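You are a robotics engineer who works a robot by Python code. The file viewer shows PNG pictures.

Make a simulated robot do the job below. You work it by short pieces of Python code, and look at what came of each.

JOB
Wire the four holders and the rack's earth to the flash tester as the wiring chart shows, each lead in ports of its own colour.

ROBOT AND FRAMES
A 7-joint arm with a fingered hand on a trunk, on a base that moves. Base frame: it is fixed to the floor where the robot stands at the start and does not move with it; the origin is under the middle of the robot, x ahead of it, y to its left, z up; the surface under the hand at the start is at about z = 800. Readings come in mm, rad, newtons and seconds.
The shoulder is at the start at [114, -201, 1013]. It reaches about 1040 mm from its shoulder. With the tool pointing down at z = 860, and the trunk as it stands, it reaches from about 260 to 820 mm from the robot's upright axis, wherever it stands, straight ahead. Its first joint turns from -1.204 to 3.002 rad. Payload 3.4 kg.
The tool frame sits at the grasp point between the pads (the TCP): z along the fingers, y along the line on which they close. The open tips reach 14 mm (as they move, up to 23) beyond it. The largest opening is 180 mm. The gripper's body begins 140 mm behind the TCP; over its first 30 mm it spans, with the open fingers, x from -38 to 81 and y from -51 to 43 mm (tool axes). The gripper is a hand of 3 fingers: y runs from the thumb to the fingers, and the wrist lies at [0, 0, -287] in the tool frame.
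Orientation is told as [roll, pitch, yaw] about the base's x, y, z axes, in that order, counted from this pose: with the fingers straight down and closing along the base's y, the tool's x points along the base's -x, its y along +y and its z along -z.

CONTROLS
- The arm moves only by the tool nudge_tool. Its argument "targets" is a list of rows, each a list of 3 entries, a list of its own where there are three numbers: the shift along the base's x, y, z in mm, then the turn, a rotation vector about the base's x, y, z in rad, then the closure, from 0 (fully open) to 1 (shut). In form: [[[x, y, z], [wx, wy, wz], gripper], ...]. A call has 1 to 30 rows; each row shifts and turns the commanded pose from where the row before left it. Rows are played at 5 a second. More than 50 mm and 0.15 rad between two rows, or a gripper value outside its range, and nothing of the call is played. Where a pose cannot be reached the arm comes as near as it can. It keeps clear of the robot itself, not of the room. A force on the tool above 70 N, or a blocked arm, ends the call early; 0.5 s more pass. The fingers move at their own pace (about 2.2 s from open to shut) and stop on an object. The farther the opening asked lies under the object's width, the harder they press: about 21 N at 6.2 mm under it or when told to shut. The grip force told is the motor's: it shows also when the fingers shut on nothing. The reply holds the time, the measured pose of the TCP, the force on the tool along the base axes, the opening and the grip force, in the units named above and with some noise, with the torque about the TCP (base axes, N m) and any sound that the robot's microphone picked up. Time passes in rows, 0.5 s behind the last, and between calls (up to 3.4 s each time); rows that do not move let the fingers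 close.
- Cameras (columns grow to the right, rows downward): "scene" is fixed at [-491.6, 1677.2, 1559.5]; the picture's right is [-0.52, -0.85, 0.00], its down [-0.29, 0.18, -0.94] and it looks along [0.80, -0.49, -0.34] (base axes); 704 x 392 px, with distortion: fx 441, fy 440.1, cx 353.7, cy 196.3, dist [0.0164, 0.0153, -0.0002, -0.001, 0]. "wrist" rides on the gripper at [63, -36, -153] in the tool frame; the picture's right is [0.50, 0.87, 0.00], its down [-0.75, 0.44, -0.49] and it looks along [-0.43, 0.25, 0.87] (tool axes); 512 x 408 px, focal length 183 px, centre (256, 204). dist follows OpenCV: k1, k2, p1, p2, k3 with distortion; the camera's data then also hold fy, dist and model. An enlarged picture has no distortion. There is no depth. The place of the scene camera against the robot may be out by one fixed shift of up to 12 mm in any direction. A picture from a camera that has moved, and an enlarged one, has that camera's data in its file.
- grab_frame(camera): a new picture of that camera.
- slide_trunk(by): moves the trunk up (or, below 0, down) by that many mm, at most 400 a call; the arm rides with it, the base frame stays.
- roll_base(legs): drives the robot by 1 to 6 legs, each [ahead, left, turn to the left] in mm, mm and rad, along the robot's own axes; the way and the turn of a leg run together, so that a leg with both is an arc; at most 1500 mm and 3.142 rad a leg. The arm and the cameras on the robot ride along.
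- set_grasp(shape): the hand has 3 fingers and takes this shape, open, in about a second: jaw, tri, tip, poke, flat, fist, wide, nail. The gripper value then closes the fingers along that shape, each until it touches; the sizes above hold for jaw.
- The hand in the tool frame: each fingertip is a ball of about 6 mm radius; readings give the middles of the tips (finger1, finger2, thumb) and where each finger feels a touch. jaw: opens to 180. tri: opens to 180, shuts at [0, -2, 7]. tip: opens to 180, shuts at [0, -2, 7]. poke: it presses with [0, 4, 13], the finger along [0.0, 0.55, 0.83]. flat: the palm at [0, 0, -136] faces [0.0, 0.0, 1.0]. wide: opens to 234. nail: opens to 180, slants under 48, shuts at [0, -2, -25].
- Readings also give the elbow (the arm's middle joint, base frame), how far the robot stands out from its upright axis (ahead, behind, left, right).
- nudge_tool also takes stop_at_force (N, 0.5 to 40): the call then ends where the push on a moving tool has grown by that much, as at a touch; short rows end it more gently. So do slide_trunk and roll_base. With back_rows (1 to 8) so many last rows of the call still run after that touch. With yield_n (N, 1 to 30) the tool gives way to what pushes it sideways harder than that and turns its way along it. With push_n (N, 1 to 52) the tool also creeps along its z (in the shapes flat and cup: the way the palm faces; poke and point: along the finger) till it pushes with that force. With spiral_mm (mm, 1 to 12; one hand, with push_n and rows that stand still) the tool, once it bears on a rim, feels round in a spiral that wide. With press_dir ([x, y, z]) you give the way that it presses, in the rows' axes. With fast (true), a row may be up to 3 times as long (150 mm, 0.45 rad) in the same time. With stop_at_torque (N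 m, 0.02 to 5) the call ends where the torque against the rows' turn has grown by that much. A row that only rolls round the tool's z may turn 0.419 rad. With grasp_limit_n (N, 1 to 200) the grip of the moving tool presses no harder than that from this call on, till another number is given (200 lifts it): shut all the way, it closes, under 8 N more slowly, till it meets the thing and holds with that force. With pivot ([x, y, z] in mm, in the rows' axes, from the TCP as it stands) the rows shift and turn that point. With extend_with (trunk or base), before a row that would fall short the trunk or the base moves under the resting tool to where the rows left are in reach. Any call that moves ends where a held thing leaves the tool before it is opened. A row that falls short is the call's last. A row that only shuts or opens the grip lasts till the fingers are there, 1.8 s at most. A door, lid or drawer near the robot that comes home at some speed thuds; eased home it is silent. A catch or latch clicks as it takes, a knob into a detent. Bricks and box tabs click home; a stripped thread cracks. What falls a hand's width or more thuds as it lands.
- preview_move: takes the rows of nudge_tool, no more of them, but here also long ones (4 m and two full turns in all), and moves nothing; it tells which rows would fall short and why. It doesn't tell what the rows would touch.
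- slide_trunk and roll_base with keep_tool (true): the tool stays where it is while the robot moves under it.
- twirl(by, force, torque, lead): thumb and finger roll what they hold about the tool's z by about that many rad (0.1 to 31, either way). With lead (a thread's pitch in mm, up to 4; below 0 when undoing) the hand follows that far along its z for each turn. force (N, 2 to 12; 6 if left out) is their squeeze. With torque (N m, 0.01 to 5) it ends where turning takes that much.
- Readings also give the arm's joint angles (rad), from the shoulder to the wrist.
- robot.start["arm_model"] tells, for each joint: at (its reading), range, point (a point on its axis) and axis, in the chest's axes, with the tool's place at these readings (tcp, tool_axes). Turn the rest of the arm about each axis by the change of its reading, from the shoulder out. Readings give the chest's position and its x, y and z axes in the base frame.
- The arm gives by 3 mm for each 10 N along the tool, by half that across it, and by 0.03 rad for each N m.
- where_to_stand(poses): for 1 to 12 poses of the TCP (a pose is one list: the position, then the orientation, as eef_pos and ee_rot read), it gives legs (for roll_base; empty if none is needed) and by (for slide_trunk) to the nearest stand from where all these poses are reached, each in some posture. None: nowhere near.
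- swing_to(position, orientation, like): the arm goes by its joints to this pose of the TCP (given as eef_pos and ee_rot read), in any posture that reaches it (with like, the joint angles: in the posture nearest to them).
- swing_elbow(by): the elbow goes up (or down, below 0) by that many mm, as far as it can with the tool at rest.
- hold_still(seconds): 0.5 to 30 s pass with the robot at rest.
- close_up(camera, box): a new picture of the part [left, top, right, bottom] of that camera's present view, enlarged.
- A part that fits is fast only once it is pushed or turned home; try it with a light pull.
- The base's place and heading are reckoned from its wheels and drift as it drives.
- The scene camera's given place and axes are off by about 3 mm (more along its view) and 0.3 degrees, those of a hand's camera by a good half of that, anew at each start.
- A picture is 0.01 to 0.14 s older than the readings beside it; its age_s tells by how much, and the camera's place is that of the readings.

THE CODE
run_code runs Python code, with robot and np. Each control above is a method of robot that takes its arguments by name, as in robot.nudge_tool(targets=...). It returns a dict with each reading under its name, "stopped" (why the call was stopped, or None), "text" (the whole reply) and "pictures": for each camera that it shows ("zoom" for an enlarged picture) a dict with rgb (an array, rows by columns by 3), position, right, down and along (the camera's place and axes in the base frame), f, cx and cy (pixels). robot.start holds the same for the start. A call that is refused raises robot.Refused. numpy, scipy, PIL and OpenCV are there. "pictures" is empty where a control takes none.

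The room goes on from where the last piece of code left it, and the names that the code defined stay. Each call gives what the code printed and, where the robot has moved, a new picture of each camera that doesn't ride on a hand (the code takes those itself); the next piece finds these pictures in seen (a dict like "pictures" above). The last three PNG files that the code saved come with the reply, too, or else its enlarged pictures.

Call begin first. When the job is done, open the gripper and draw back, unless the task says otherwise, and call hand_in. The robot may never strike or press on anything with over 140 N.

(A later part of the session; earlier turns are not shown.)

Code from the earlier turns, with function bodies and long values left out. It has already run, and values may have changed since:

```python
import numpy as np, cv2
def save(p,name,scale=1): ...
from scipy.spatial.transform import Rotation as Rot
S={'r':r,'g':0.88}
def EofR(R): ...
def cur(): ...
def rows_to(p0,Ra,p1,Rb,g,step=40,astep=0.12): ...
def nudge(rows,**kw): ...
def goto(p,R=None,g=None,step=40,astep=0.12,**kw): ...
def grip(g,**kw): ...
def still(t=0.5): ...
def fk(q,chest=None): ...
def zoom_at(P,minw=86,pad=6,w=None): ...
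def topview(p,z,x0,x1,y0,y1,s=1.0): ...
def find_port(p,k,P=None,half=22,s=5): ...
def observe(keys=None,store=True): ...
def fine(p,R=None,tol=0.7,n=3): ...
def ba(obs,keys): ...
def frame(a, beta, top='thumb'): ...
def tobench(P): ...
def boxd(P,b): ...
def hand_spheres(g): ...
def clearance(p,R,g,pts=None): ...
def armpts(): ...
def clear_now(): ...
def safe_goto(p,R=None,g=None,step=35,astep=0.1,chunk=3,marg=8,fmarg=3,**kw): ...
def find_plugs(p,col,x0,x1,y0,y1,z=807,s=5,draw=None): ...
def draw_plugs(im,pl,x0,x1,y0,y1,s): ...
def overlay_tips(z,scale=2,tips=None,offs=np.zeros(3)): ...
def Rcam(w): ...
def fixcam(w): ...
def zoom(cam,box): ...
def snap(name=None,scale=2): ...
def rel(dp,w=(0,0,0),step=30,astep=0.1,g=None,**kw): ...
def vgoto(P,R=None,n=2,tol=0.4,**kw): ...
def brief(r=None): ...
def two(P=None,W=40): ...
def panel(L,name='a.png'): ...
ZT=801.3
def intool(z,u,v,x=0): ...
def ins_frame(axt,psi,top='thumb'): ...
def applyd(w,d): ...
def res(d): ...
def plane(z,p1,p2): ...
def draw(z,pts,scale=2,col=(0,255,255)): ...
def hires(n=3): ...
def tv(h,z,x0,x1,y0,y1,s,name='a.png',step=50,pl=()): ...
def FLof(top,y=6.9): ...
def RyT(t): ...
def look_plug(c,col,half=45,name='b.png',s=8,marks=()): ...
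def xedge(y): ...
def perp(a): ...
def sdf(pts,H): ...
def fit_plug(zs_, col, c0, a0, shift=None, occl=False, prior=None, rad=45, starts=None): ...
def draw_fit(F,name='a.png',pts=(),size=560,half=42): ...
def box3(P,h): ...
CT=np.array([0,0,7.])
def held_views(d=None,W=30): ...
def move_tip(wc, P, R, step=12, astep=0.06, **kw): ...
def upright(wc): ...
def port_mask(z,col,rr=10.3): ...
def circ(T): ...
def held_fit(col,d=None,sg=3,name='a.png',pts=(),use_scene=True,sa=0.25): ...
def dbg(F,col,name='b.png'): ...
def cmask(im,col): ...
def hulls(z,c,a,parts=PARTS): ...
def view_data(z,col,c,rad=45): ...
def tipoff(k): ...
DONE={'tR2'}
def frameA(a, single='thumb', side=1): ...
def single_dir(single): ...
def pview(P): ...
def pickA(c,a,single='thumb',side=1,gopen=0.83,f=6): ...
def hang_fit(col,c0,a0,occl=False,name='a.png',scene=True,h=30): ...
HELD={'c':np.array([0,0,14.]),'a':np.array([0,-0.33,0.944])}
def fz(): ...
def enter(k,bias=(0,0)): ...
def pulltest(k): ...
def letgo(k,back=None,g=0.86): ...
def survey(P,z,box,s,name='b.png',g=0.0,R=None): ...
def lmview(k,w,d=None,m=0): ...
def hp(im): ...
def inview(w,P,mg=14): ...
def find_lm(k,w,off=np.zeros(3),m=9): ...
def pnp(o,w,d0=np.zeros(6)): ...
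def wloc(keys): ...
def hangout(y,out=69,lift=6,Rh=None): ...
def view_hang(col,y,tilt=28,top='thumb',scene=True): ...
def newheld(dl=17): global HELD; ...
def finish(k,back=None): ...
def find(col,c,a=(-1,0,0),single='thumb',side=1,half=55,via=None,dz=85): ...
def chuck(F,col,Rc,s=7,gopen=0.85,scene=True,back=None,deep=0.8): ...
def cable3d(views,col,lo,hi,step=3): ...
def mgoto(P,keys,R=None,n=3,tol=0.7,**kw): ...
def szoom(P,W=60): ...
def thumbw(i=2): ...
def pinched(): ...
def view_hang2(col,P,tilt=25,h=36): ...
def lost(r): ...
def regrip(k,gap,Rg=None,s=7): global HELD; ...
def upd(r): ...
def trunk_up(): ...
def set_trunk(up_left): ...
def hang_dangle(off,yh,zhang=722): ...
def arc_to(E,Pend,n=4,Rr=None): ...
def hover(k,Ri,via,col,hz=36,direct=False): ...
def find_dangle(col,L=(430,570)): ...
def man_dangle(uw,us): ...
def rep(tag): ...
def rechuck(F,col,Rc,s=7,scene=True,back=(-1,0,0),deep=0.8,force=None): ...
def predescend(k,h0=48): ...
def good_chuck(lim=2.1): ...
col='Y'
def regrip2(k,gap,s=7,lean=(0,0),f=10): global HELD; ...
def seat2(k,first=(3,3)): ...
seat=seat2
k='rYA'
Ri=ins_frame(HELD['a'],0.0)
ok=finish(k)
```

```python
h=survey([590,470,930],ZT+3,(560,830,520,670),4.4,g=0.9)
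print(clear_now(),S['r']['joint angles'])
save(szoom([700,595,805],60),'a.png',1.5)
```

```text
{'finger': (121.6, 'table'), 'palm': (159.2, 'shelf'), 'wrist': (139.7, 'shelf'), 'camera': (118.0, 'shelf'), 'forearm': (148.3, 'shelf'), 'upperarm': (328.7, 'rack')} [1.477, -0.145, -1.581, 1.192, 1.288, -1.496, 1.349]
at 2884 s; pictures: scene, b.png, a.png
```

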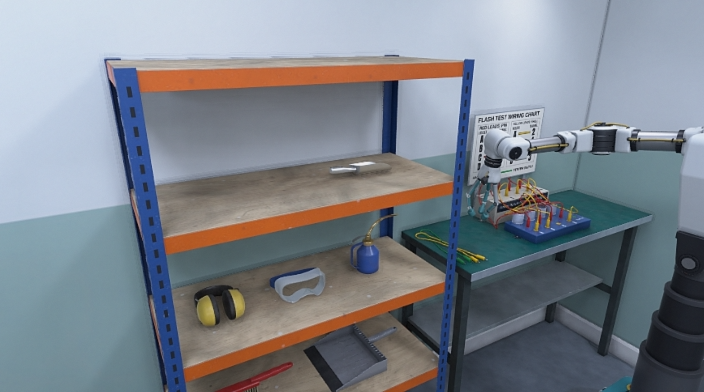

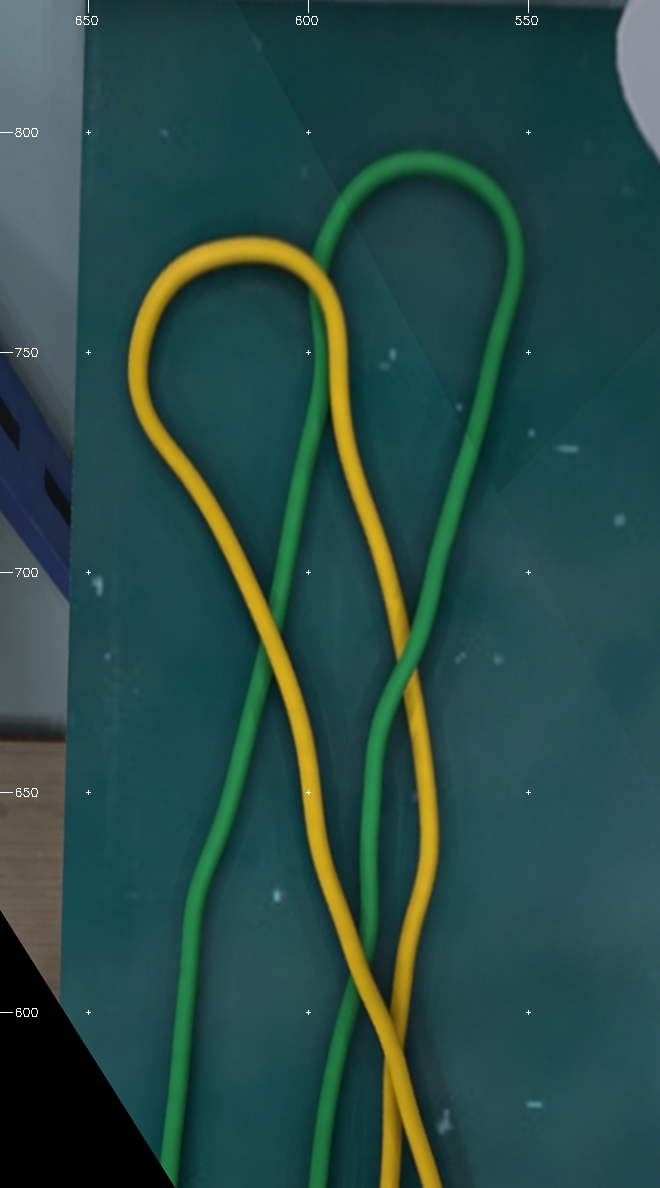

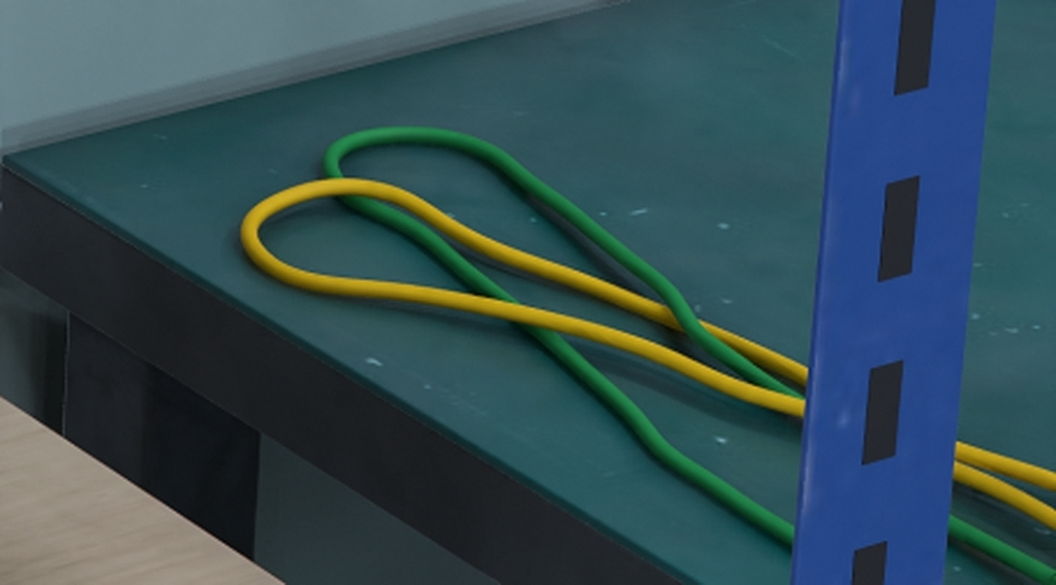

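```python
pl=find(col,[489,554],a=(-0.98,-0.2,0),single='thumb',side=1,via=[[500,470,930]])
```

```text
{'finger': (62.2, 'shelf'), 'palm': (64.8, 'shelf'), 'wrist': (44.5, 'shelf'), 'camera': (144.2, 'shelf'), 'forearm': (54.1, 'shelf'), 'upperarm': (332.8, 'rack')} [1.44, -0.407, -1.627, 0.93, 1.454, -1.491, -0.429]
[([490.5, 552.2, 807.3], [-0.974, -0.226, 0.0]), ([493.0, 582.9, 807.3], [-0.999, 0.046, 0.0])]
at 2893 s; pictures: scene, a.png
```

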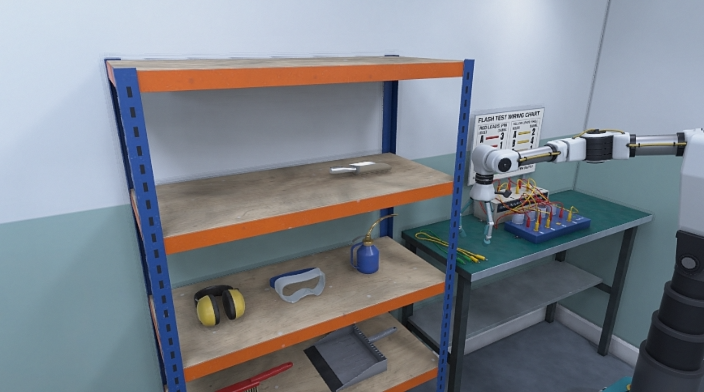

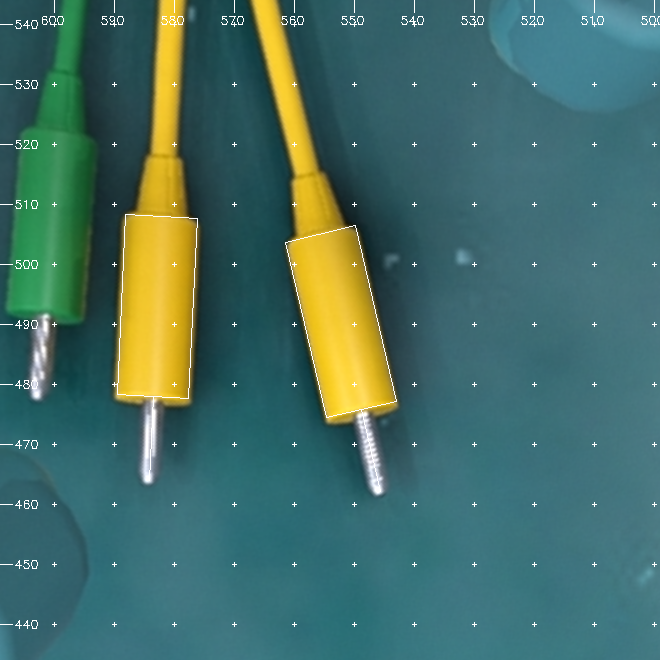

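```python
c,a=pl[0];Ra=frameA(a,'thumb',1);p0,R0=cur()
pv=robot.preview_move(targets=rows_to(p0,R0,c+[0,0,0],Ra,0.83,200,0.4));print(pv['text'])
if 'every row is in reach' in pv['text']:
    Ra=pickA(c,a,'thumb',1);okp=pinched();print(okp,clear_now())
    panel([two()],'b.png')
```

```text
every row is in reach
fingertips at the last pose, as now bent (base frame): [[446.0, 565.0, 800.0], [524.0, 583.0, 800.0], [501.0, 506.0, 799.0]]
plan {'finger': (10.5, 'table'), 'palm': (75.7, 'shelf'), 'wrist': (55.7, 'shelf'), 'camera': (148.8, 'table')}
aim [-0.8 -0.2 16.5]
STOP: stopped in row 11: the force on the tool changed by as much as was ask
down [-1.3  0.5 -0.4]
time: 2903.7 | eef_pos: [489.0, 557.5, 815.3] | ee_rot: [0.002, 0.006, 0.233] | force: [1.2, -0.9, 0.3] | mean force: [0.23, 0.45, 1.31] | torque: [-0.02, 0.01, -0.01] | width: 11.9 | grip_force: 6.2 | fingertips: [[6.5, 4.9, 6.1], [-3.7, 3.9, 7.2], [-0.6, -15.7, 7.6]] | touch: [[4.9, 1.8, 7.1], [-3.4, 1.3, 7.9], [0.2, -12.4, 7.9]]
pinch reach 15.7
True {'finger': (9.3, 'table'), 'palm': (72.6, 'shelf'), 'wrist': (52.2, 'shelf'), 'camera': (149.0, 'table'), 'forearm': (62.2, 'shelf'), 'upperarm': (294.8, 'rack')}
at 2905 s; pictures: scene, b.png
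```

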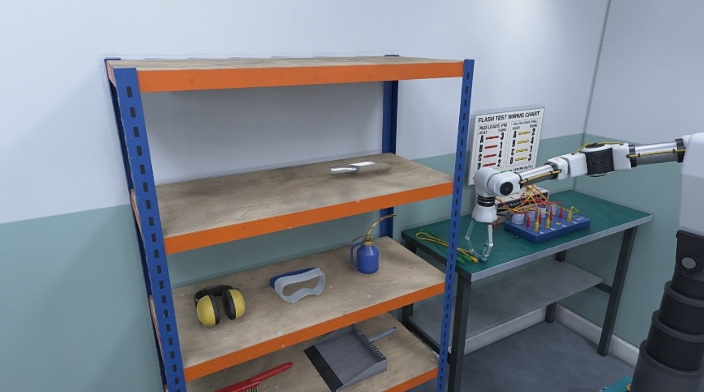

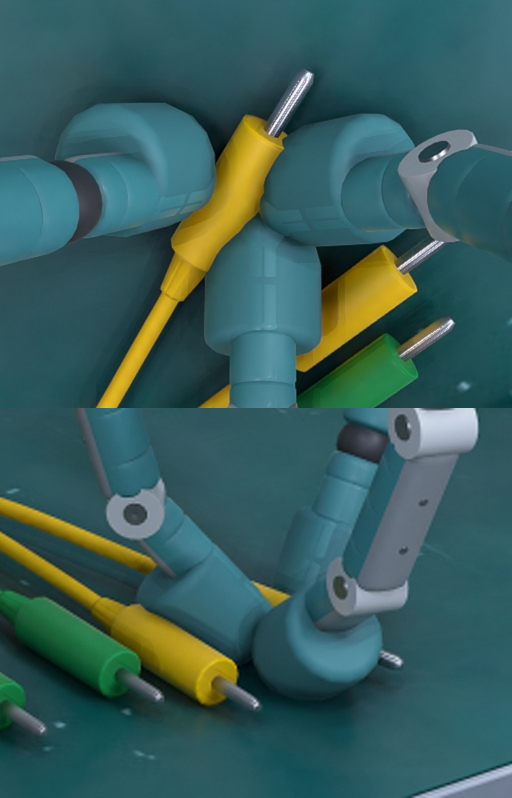

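```python
rel([-2,0,5],step=3)
r=rel([-60,-35,0],step=6,stop_at_force=2);brief()
save(szoom([600,570,805],115),'b.png',1.5)
```

```text
time: 2909.7 | eef_pos: [426.8, 522.4, 819.8] | ee_rot: [0.002, 0.006, 0.235] | force: [-1.0, -0.2, 0.6] | torque: [0.02, -0.03, 0.01] | width: 11.1 | grip_force: 5.7 | fingertips: [[7.2, 5.2, 5.1], [-3.2, 5.1, 6.8], [-0.8, -14.5, 7.2]] | touch: [[4.0, 1.9, 6.6], [-2.1, 2.1, 7.2], [-0.1, -10.8, 8.7]]
at 2910 s; pictures: scene, b.png
```

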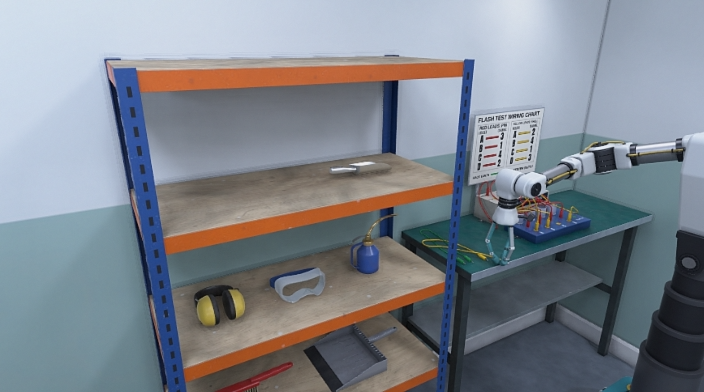

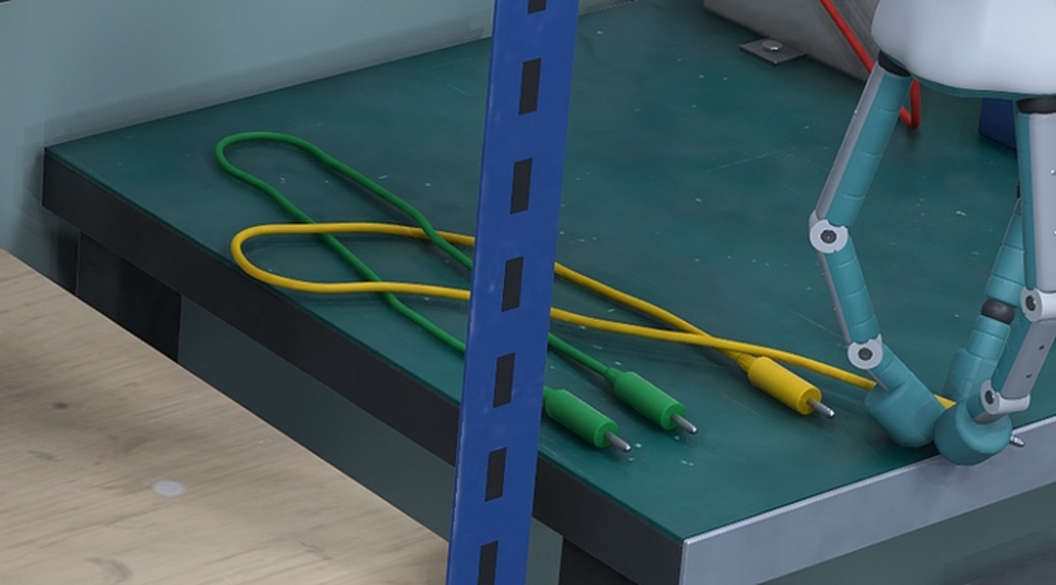

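```python
ok=hangout(495,out=66,lift=1);print(ok)
save(szoom([560,540,790],140),'b.png',1.5)
```

```text
time: 2913.1 | eef_pos: [372.3, 497.7, 818.8] | ee_rot: [0.004, 0.006, 0.233] | force: [1.3, -0.1, 0.0] | torque: [-0.01, 0.02, 0.04] | width: 11.1 | grip_force: 5.9 | fingertips: [[7.2, 5.2, 5.1], [-3.2, 5.1, 6.8], [-0.8, -14.5, 7.2]] | touch: [[4.1, 2.5, 7.0], [-1.2, 1.9, 6.9], [-0.4, -11.2, 7.7]]
True
at 2919 s; pictures: scene, b.png
```

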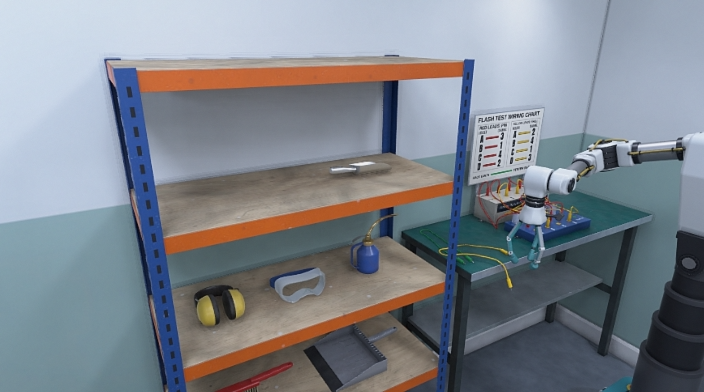

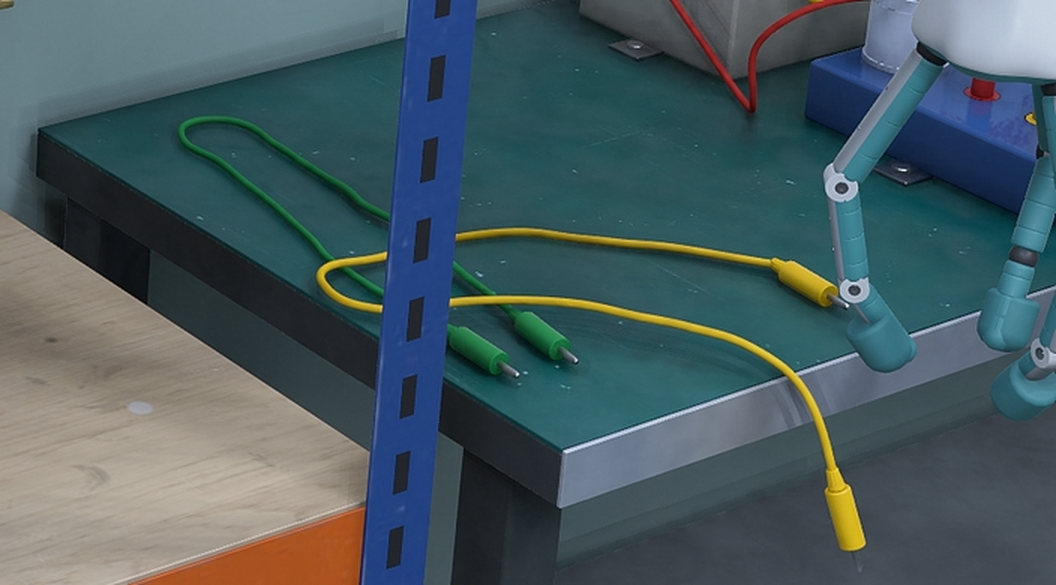

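```python
r=safe_goto([325,480,875],frame([-1,0,0],0,'thumb'),g=0.6)
if r is not None: F=view_hang2(col,[385,495,735])
```

```text
{'finger': (53.4, 'table'), 'palm': (161.1, 'table'), 'wrist': (207.4, 'shelf'), 'camera': (197.6, 'shelf'), 'forearm': (217.8, 'shelf'), 'upperarm': (228.0, 'rack')} [1.152, -0.15, -1.92, 1.859, 0.696, -1.684, 2.32]
hang [391.5 505.5 736.5] [-0.302 -0.18  -0.936] [ 4.3 -1.7 -0.1] [(257, 336), (380, 471)]
at 2931 s; pictures: scene, a.png
```

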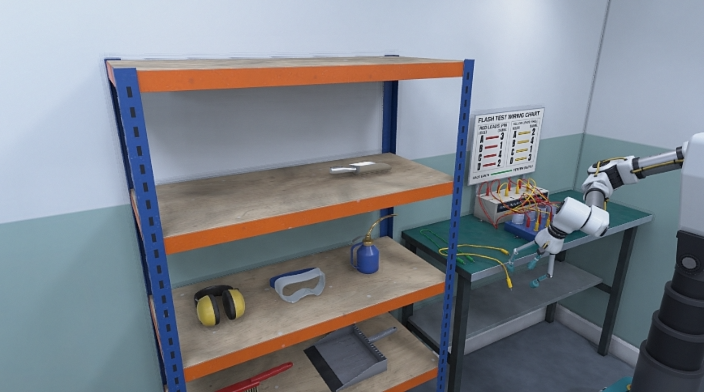

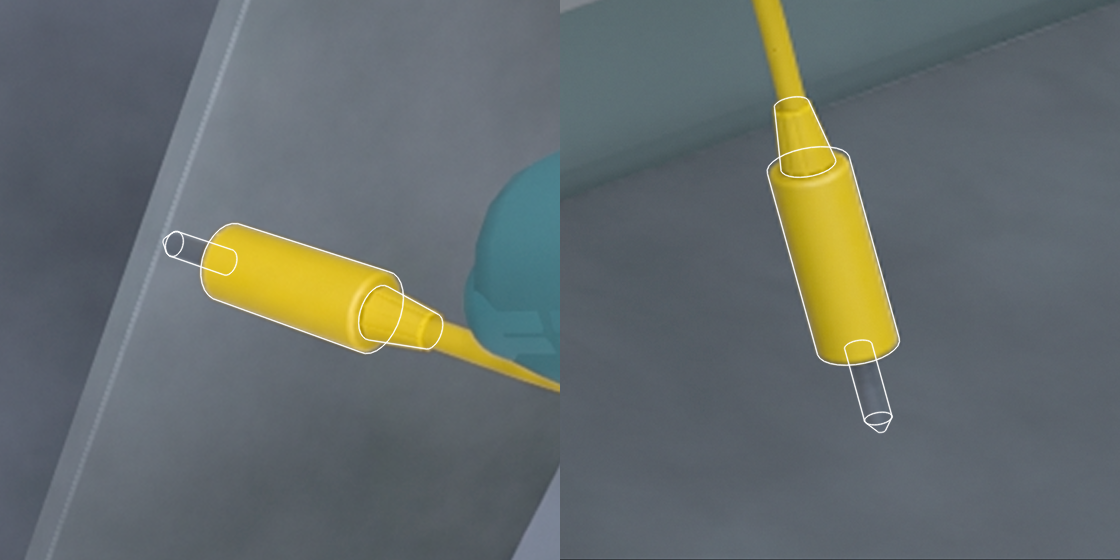

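```python
for t in (-17,-20,-23,-26):
    Rc=Rot.from_rotvec([np.radians(-7),0,0]).as_matrix()@frame([-1,0,0],np.radians(t),'thumb');cl=clearance(F['c']-F['a']*6-Rc@CT,Rc,0.82);print(t,cl)
    if cl['finger'][0]>3.5: break
F=chuck(F,col,Rc,s=6,deep=0.8,gopen=0.82)
```

```text
-17 {'finger': (0.8, 'table'), 'palm': (76.7, 'table'), 'wrist': (113.1, 'shelf'), 'camera': (112.2, 'table')}
-20 {'finger': (2.6, 'table'), 'palm': (79.6, 'table'), 'wrist': (123.1, 'shelf'), 'camera': (116.0, 'table')}
-23 {'finger': (4.4, 'table'), 'palm': (82.7, 'table'), 'wrist': (133.5, 'shelf'), 'camera': (119.7, 'table')}
plan {'finger': (4.4, 'table'), 'palm': (82.7, 'table'), 'wrist': (133.5, 'shelf'), 'camera': (119.7, 'table')}
hang [391.3 505.5 737.2] [-0.294 -0.186 -0.938] [ 4.  -1.3 -0.1] [(227, 340), (195, 331)]
hang [389.3 505.9 738.9] [-0.303 -0.173 -0.937] [ 2.3 -0.6 -0.1] [(185, 317), (324, 465)]
at [-0.6  0.1  0.5]
 6N circ [0.6 0.3] r 10.4 w 10.7 F 6.2 [[10.1, 4.5], [-9.4, 3.4], [-0.1, -10.1]]
 7N circ [0.5 1.3] r 10.1 w 9.9 F 6.8 [[9.9, 5.1], [-8.8, 5.3], [0.1, -8.8]]
chuck ok True [0.5 1.3] 10.1
at 2946 s; pictures: scene, c.png
```

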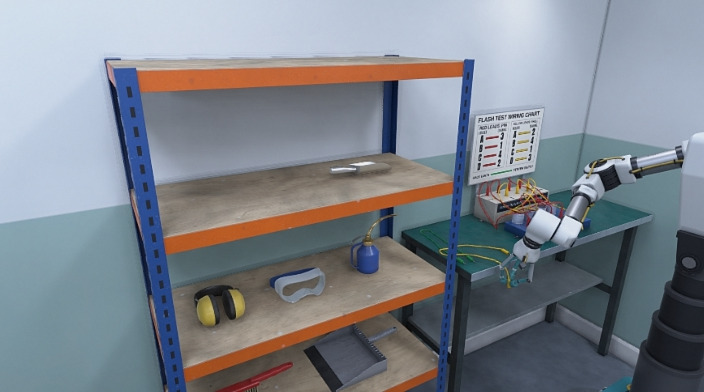

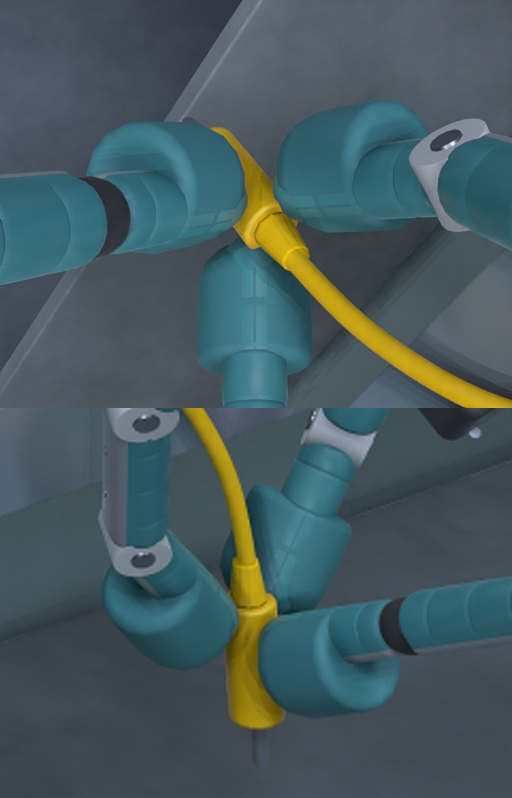

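```python
newheld(15);Ri=ins_frame(HELD['a'],0.0)
rel([-14,0,2]);rel([-8,0,45]);rep('off')
r=safe_goto([365,480,880],Ri,step=12)
r=safe_goto([400,440,980],Ri,step=10);rep('up');brief()
save(szoom([540,520,850],150),'b.png',1.5)
save(zoom_at(box3([560,570,810],90)),'a.png',1.5)
```

```text
off circ [0.5 1.3] r 10.1 w 10.1 F 7.1 [[9.9, 5.1], [-8.8, 5.3], [0.1, -8.8]]
up circ [1.2 1.3] r 10.1 w 8.9 F 6.8 [[10.2, 6.0], [-8.5, 4.0], [-0.2, -8.7]]
time: 2954.8 | eef_pos: [398.0, 440.7, 979.4] | ee_rot: [0.255, 0.05, -1.775] | force: [0.1, -0.3, -0.6] | torque: [0.02, 0.0, 0.01] | width: 8.9 | grip_force: 6.8 | fingertips: [[10.2, 6.0, 7.2], [-8.5, 4.0, 6.9], [-0.2, -8.7, 6.7]] | touch: [[5.9, 4.6, 7.7], [-5.3, 4.5, 7.8], [0.4, -5.2, 9.1]]
at 2955 s; pictures: scene, b.png, a.png
```

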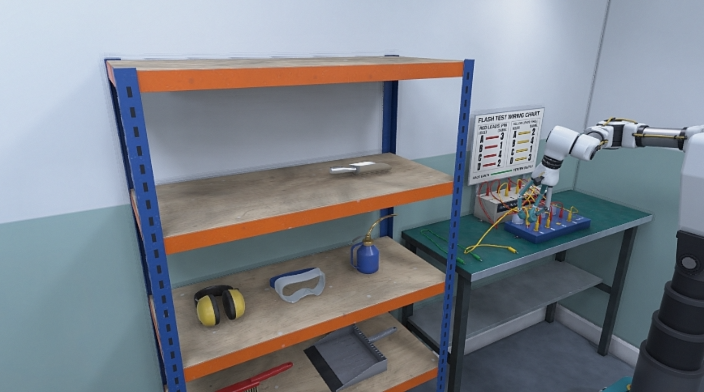

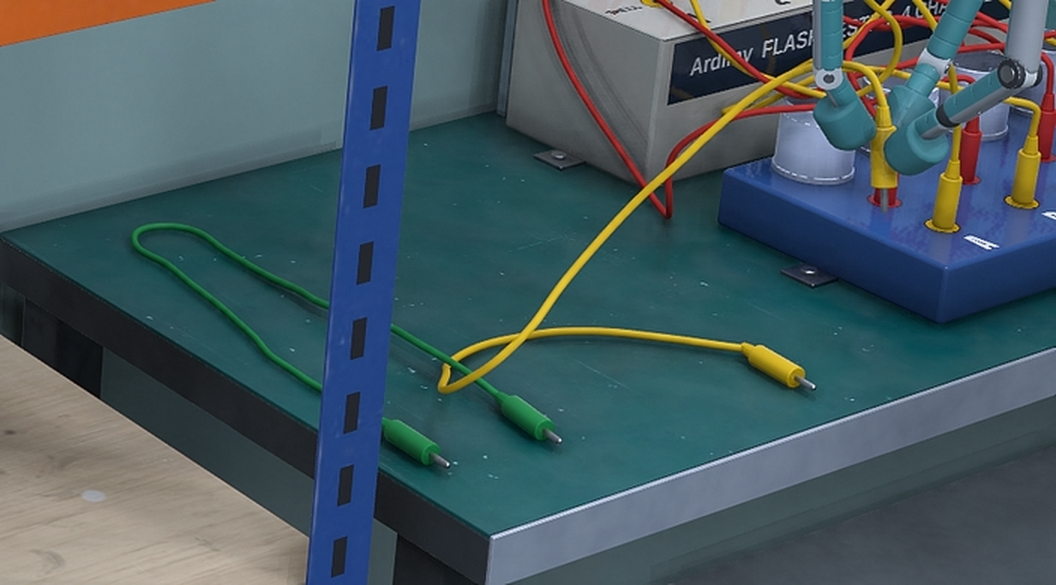

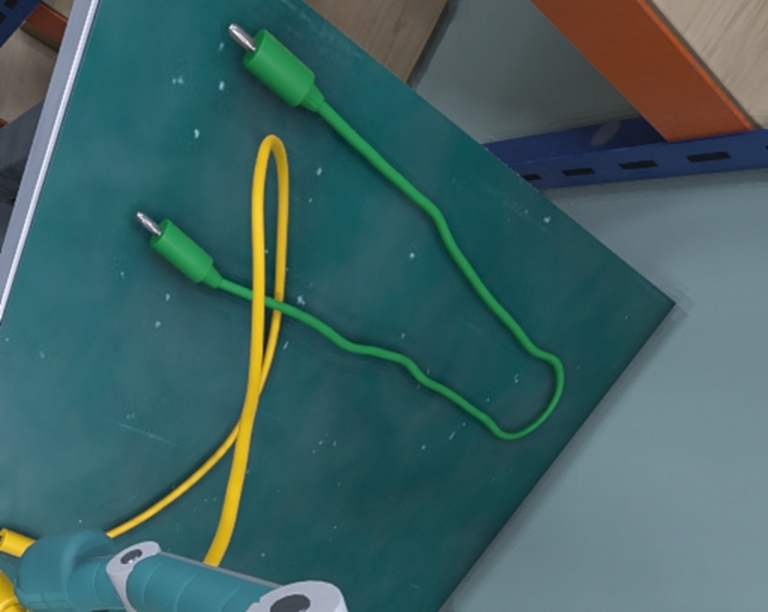

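```python
r=safe_goto([345,395,1010],Ri,step=8);rep('up');brief()
save(szoom([520,500,850],150),'b.png',1.5)
save(zoom_at(box3([520,540,810],90)),'a.png',1.5)
```

```text
up circ [1.2 1.3] r 10.1 w 8.9 F 7.4 [[10.2, 6.0], [-8.5, 4.0], [-0.2, -8.7]]
time: 2958.1 | eef_pos: [345.0, 393.6, 1010.3] | ee_rot: [0.256, 0.05, -1.775] | force: [0.2, 0.0, 0.1] | torque: [0.01, -0.01, -0.01] | width: 8.9 | grip_force: 7.4 | fingertips: [[10.2, 6.0, 7.2], [-8.5, 4.0, 6.9], [-0.2, -8.7, 6.7]] | touch: [[6.3, 4.5, 7.6], [-4.7, 4.5, 7.2], [-0.4, -4.6, 8.9]]
at 2959 s; pictures: scene, b.png, a.png
```

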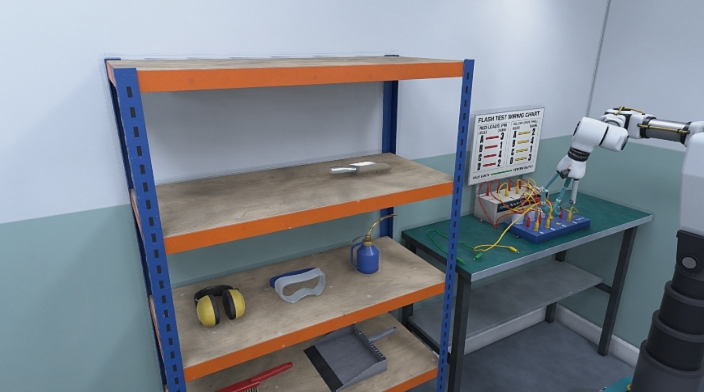

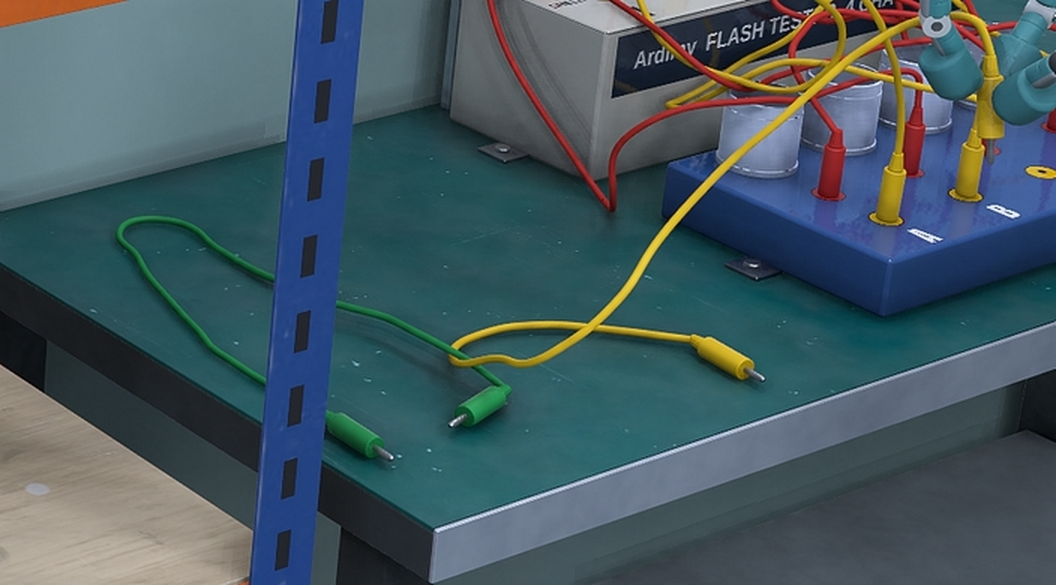

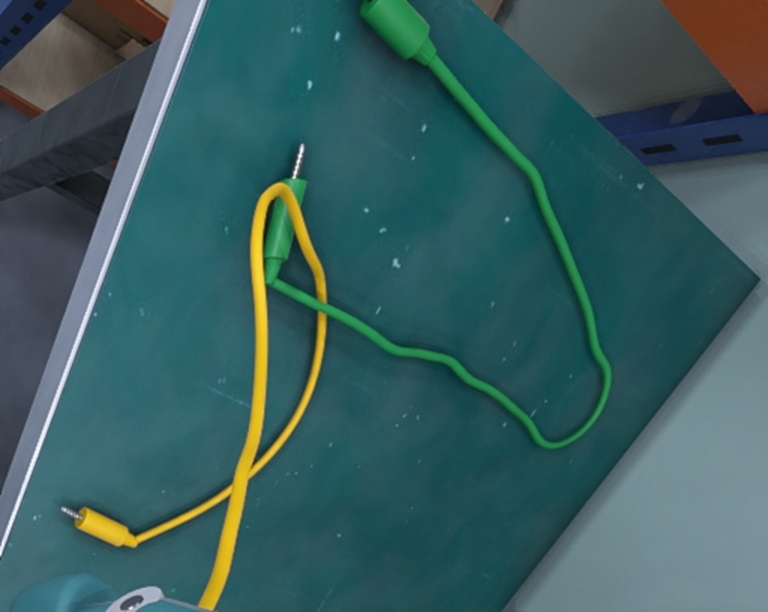

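```python
r=safe_goto([315,470,1030],Ri,step=8);r=safe_goto([285,480,1065],Ri,step=6);rep('up');brief()
save(szoom([500,520,850],150),'b.png',1.5)
save(zoom_at(box3([500,540,810],90)),'a.png',1.5)
```

```text
up circ [0.7 1.7] r 10.4 w 8.9 F 7.2 [[10.2, 6.0], [-9.1, 5.0], [-0.2, -8.7]]
time: 2965.0 | eef_pos: [285.7, 480.4, 1064.8] | ee_rot: [0.261, 0.049, -1.766] | force: [0.2, 0.1, 0.2] | torque: [-0.01, 0.01, 0.01] | width: 8.9 | grip_force: 7.2 | fingertips: [[10.2, 6.0, 7.2], [-9.1, 5.0, 7.3], [-0.2, -8.7, 6.7]] | touch: [[6.0, 4.1, 7.1], [-5.1, 3.6, 7.5], [-0.2, -5.2, 9.2]]
at 2965 s; pictures: scene, b.png, a.png
```

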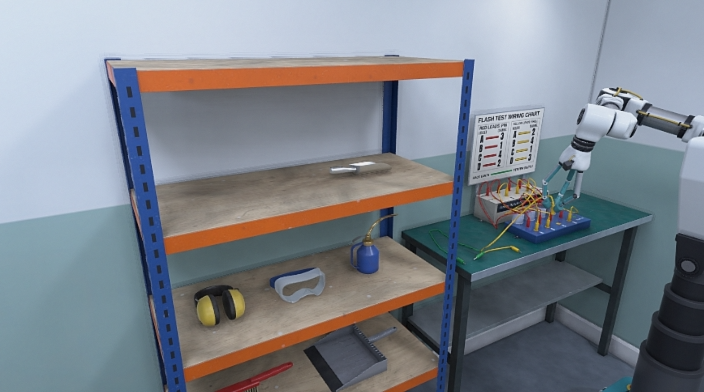

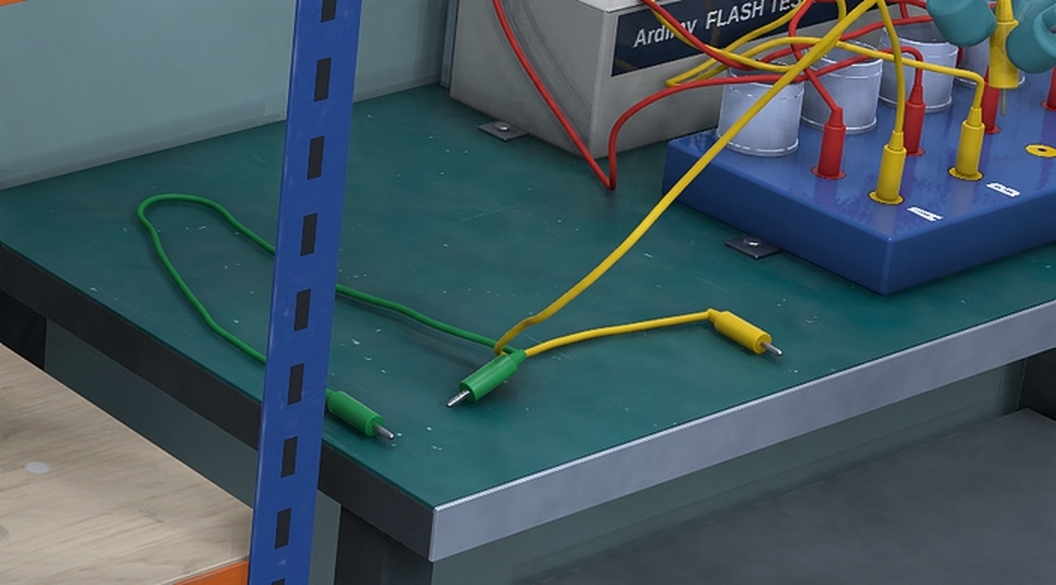

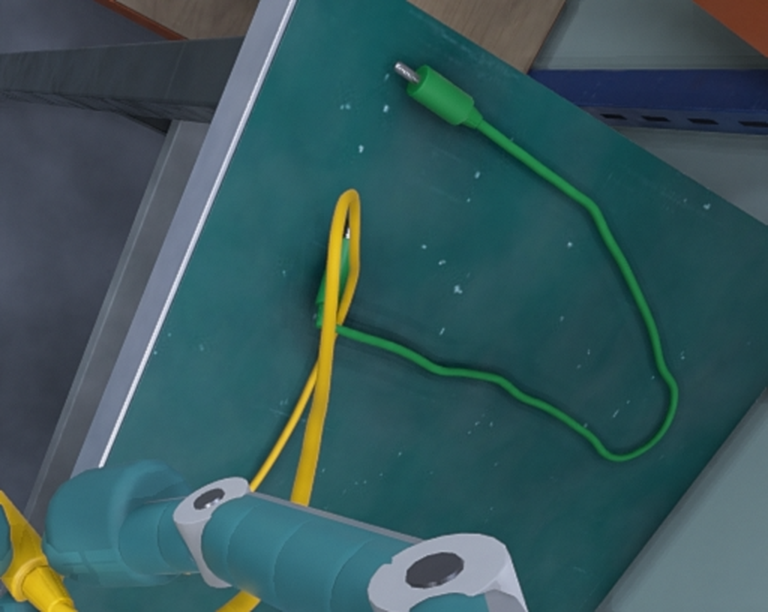

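```python
r=safe_goto([320,490,1190],Ri,step=7);rep('up');brief();print(clear_now())
save(szoom([480,520,850],150),'b.png',1.5)
save(zoom_at(box3([480,530,810],90)),'a.png',1.5)
```

```text
up circ [0.4 1.9] r 10.6 w 8.9 F 6.9 [[10.2, 6.0], [-9.4, 5.8], [0.2, -8.7]]
time: 2970.9 | eef_pos: [320.8, 488.9, 1190.9] | ee_rot: [0.261, 0.049, -1.766] | force: [-0.2, -0.2, -0.8] | torque: [0.02, 0.05, 0.02] | width: 8.9 | grip_force: 6.9 | fingertips: [[10.2, 6.0, 7.2], [-9.4, 5.8, 7.2], [0.2, -8.7, 6.1]] | touch: [[6.6, 5.0, 7.0], [-4.6, 4.2, 6.6], [0.3, -5.5, 9.2]]
{'finger': (164.3, 'shelf'), 'palm': (192.3, 'shelf'), 'wrist': (192.6, 'shelf'), 'camera': (197.1, 'shelf'), 'forearm': (202.0, 'shelf'), 'upperarm': (439.3, 'backwall')}
at 2971 s; pictures: scene, b.png, a.png
```

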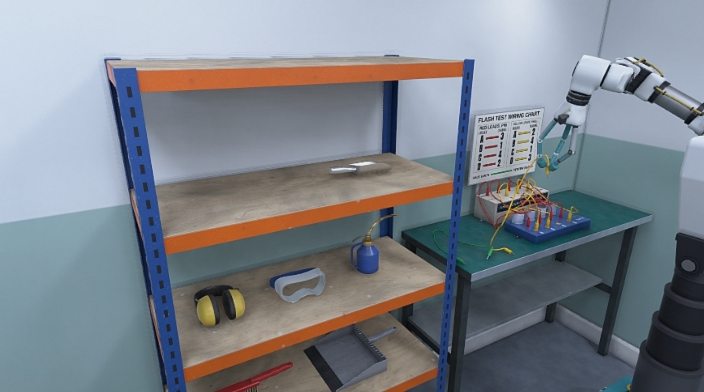

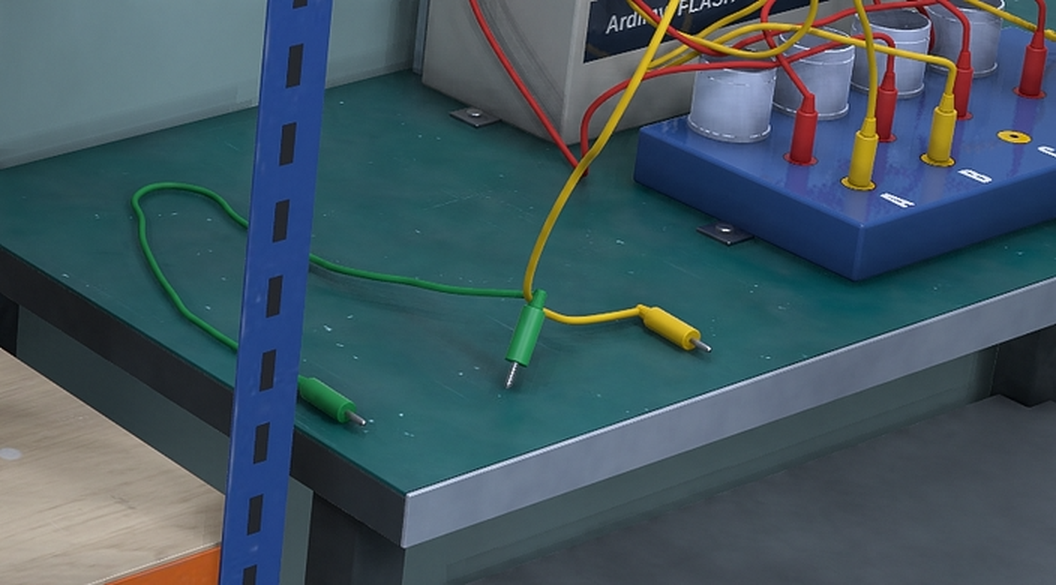

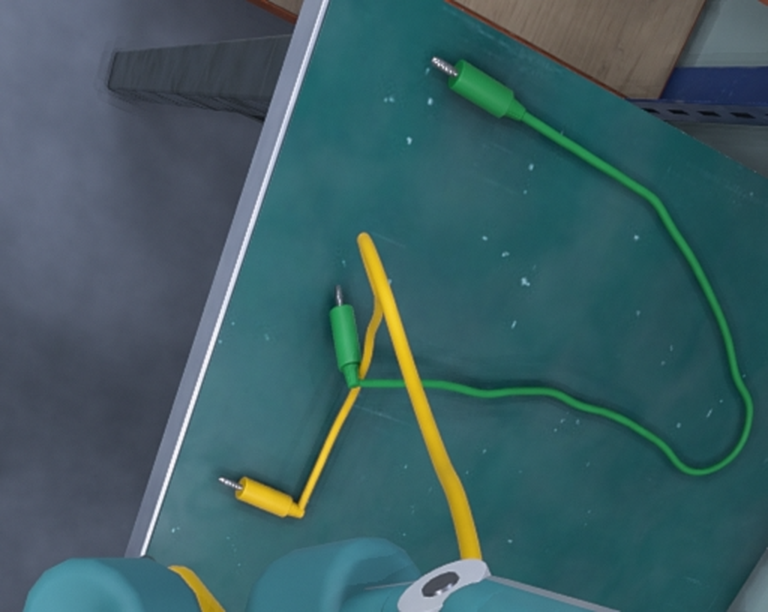

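```python
r=safe_goto([400,480,1230],Ri,step=8)
set_trunk(60)
r=safe_goto([420,480,1300],Ri,step=6);rep('up');brief();print(clear_now())
save(szoom([480,500,850],130),'b.png',1.5)
save(zoom_at(box3([480,510,810],80)),'a.png',1.5)
```

```text
up circ [0.4 1.9] r 10.6 w 8.8 F 6.7 [[10.2, 6.0], [-9.4, 5.8], [0.2, -8.7]]
time: 2981.5 | eef_pos: [420.7, 479.0, 1300.7] | ee_rot: [0.261, 0.049, -1.766] | force: [-0.4, -0.4, -0.8] | torque: [-0.01, 0.0, 0.0] | width: 8.8 | grip_force: 6.7 | fingertips: [[10.2, 6.0, 7.2], [-9.4, 5.8, 7.2], [0.2, -8.7, 6.1]] | touch: [[6.0, 4.8, 6.8], [-4.6, 3.8, 7.0], [-0.3, -5.2, 8.9]]
{'finger': (146.8, 'shelf'), 'palm': (158.7, 'shelf'), 'wrist': (147.9, 'shelf'), 'camera': (134.7, 'shelf'), 'forearm': (156.9, 'shelf'), 'upperarm': (432.4, 'backwall')}
at 2982 s; pictures: scene, b.png, a.png
```

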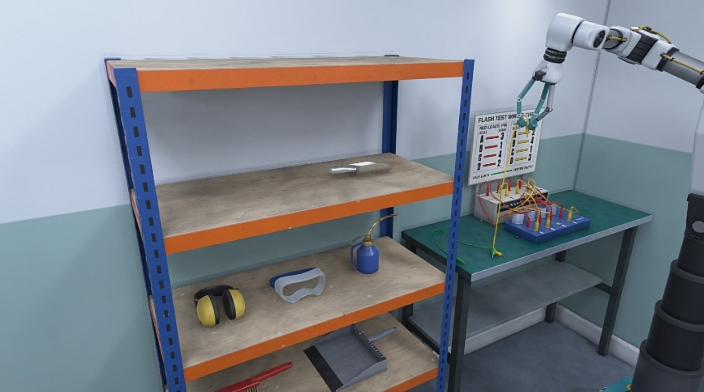

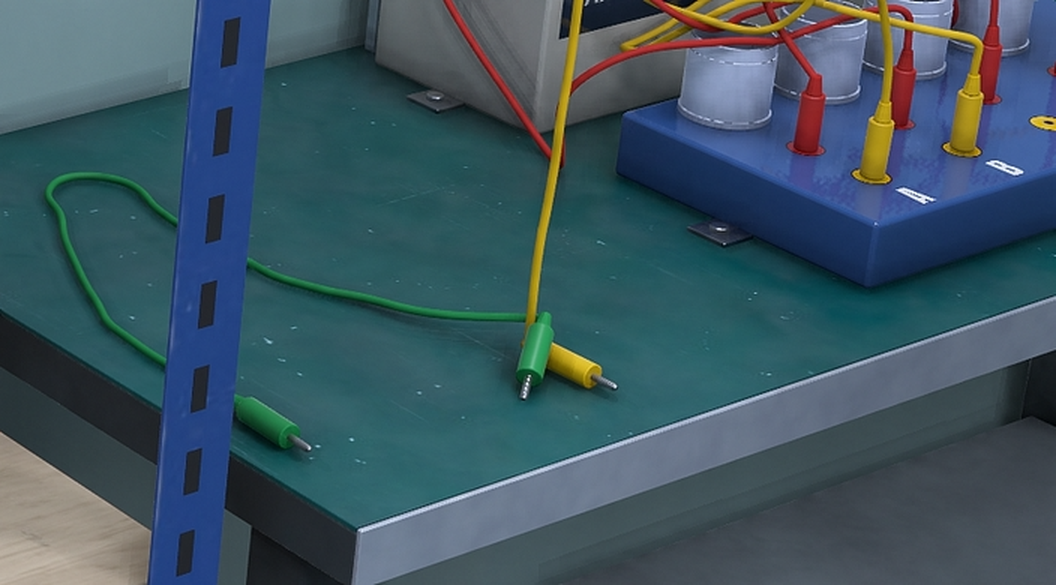

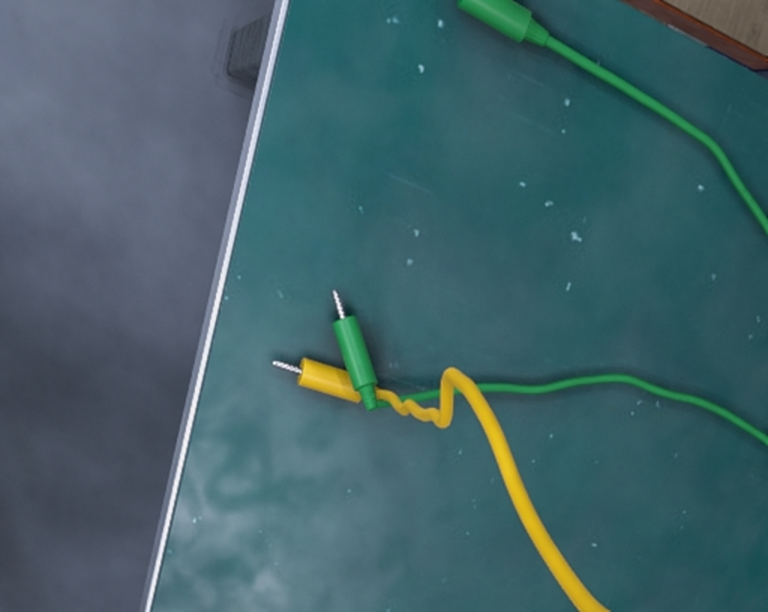

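```python
r=safe_goto([470,515,1325],Ri,step=5)
r=safe_goto([490,520,1385],Ri,step=5);rep('up');brief();print(clear_now());still(1.0)
save(szoom([480,500,850],130),'b.png',1.5)
save(zoom_at(box3([480,510,810],80)),'a.png',1.5)
```

```text
up circ [1.3 1.1] r 10.1 w 8.7 F 7.6 [[10.2, 6.0], [-8.0, 5.0], [0.5, -9.0]]
time: 2992.1 | eef_pos: [488.3, 518.6, 1387.1] | ee_rot: [0.258, 0.05, -1.766] | force: [-0.2, -0.5, -0.6] | torque: [0.01, -0.01, 0.0] | width: 8.7 | grip_force: 7.6 | fingertips: [[10.2, 6.0, 7.2], [-8.0, 5.0, 7.0], [0.5, -9.0, 5.8]] | touch: [[5.4, 5.4, 6.4], [-5.0, 3.4, 6.8], [-0.4, -4.7, 8.4]]
{'finger': (105.7, 'shelf'), 'palm': (113.6, 'shelf'), 'wrist': (106.7, 'shelf'), 'camera': (73.4, 'shelf'), 'forearm': (114.9, 'shelf'), 'upperarm': (447.5, 'shelf')}
at 2993 s; pictures: scene, b.png, a.png
```

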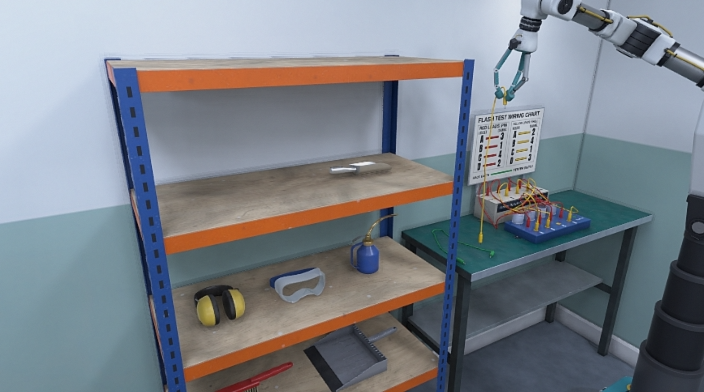

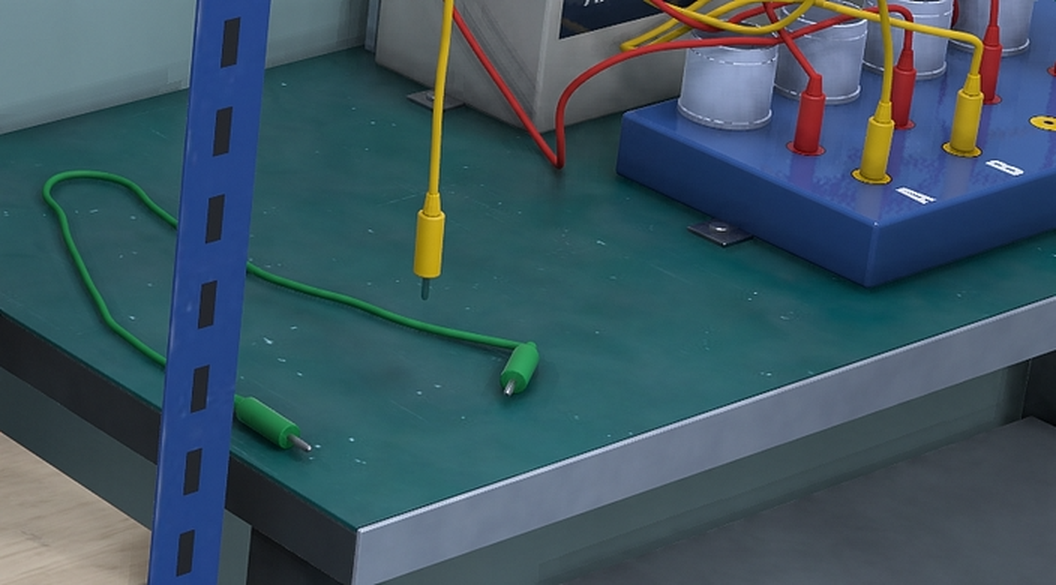

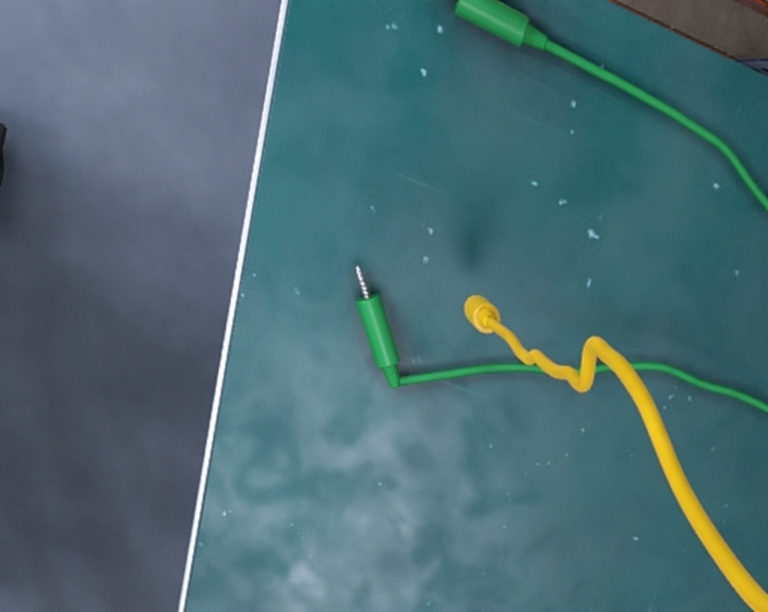

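```python
print(Ri.round(3));print(cur()[1].round(3));print(HELD);print(S['r']['text'])
```

```text
[[ 0.     0.966  0.259]
 [ 1.     0.     0.   ]
 [ 0.     0.259 -0.966]]
[[-0.003  0.966  0.258]
 [ 1.     0.003  0.002]
 [ 0.001  0.258 -0.966]]
{'c': array([ 0.,  0., 14.]), 'a': array([ 0.        , -0.25881905,  0.96592583]), 'tip': array([ 0.        , -7.50575231, 42.01184896])}
time: 2993.1
eef_pos: [488.1, 518.7, 1387.1]
ee_rot: [0.258, 0.05, -1.766]
force: [0.4, 0.6, -0.3]
mean force: [0.01, -0.08, -0.15]
torque: [0.0, 0.01, 0.01]
width: 8.7
grip_force: 7.2
shape: jaw
fingertips: [[10.2, 6.0, 7.2], [-8.0, 5.0, 7.0], [0.5, -9.0, 5.8]]
touch: [[5.3, 5.4, 6.8], [-5.0, 4.8, 7.0], [-0.2, -5.2, 8.0]]
joint angles: [2.07, -0.251, -1.382, 1.164, 1.73, -1.778, 1.651]
elbow: [294.4, 185.9, 1557.0]
trunk travel left (down, up): [-483.0, 60.0]
robot x, y, heading: [-39.1, 266.8, -0.004]
stands out: [561.0, 275.0, 350.0, 273.0]
chest position: [-36.2, 263.2, 1374.6]
chest axes: [[1.0, -0.003, -0.0049], [0.003, 1.0, 0.0003], [0.0049, -0.0003, 1.0]]
stops so far: 1
at 2993 s; pictures: none, as the robot has not moved
```

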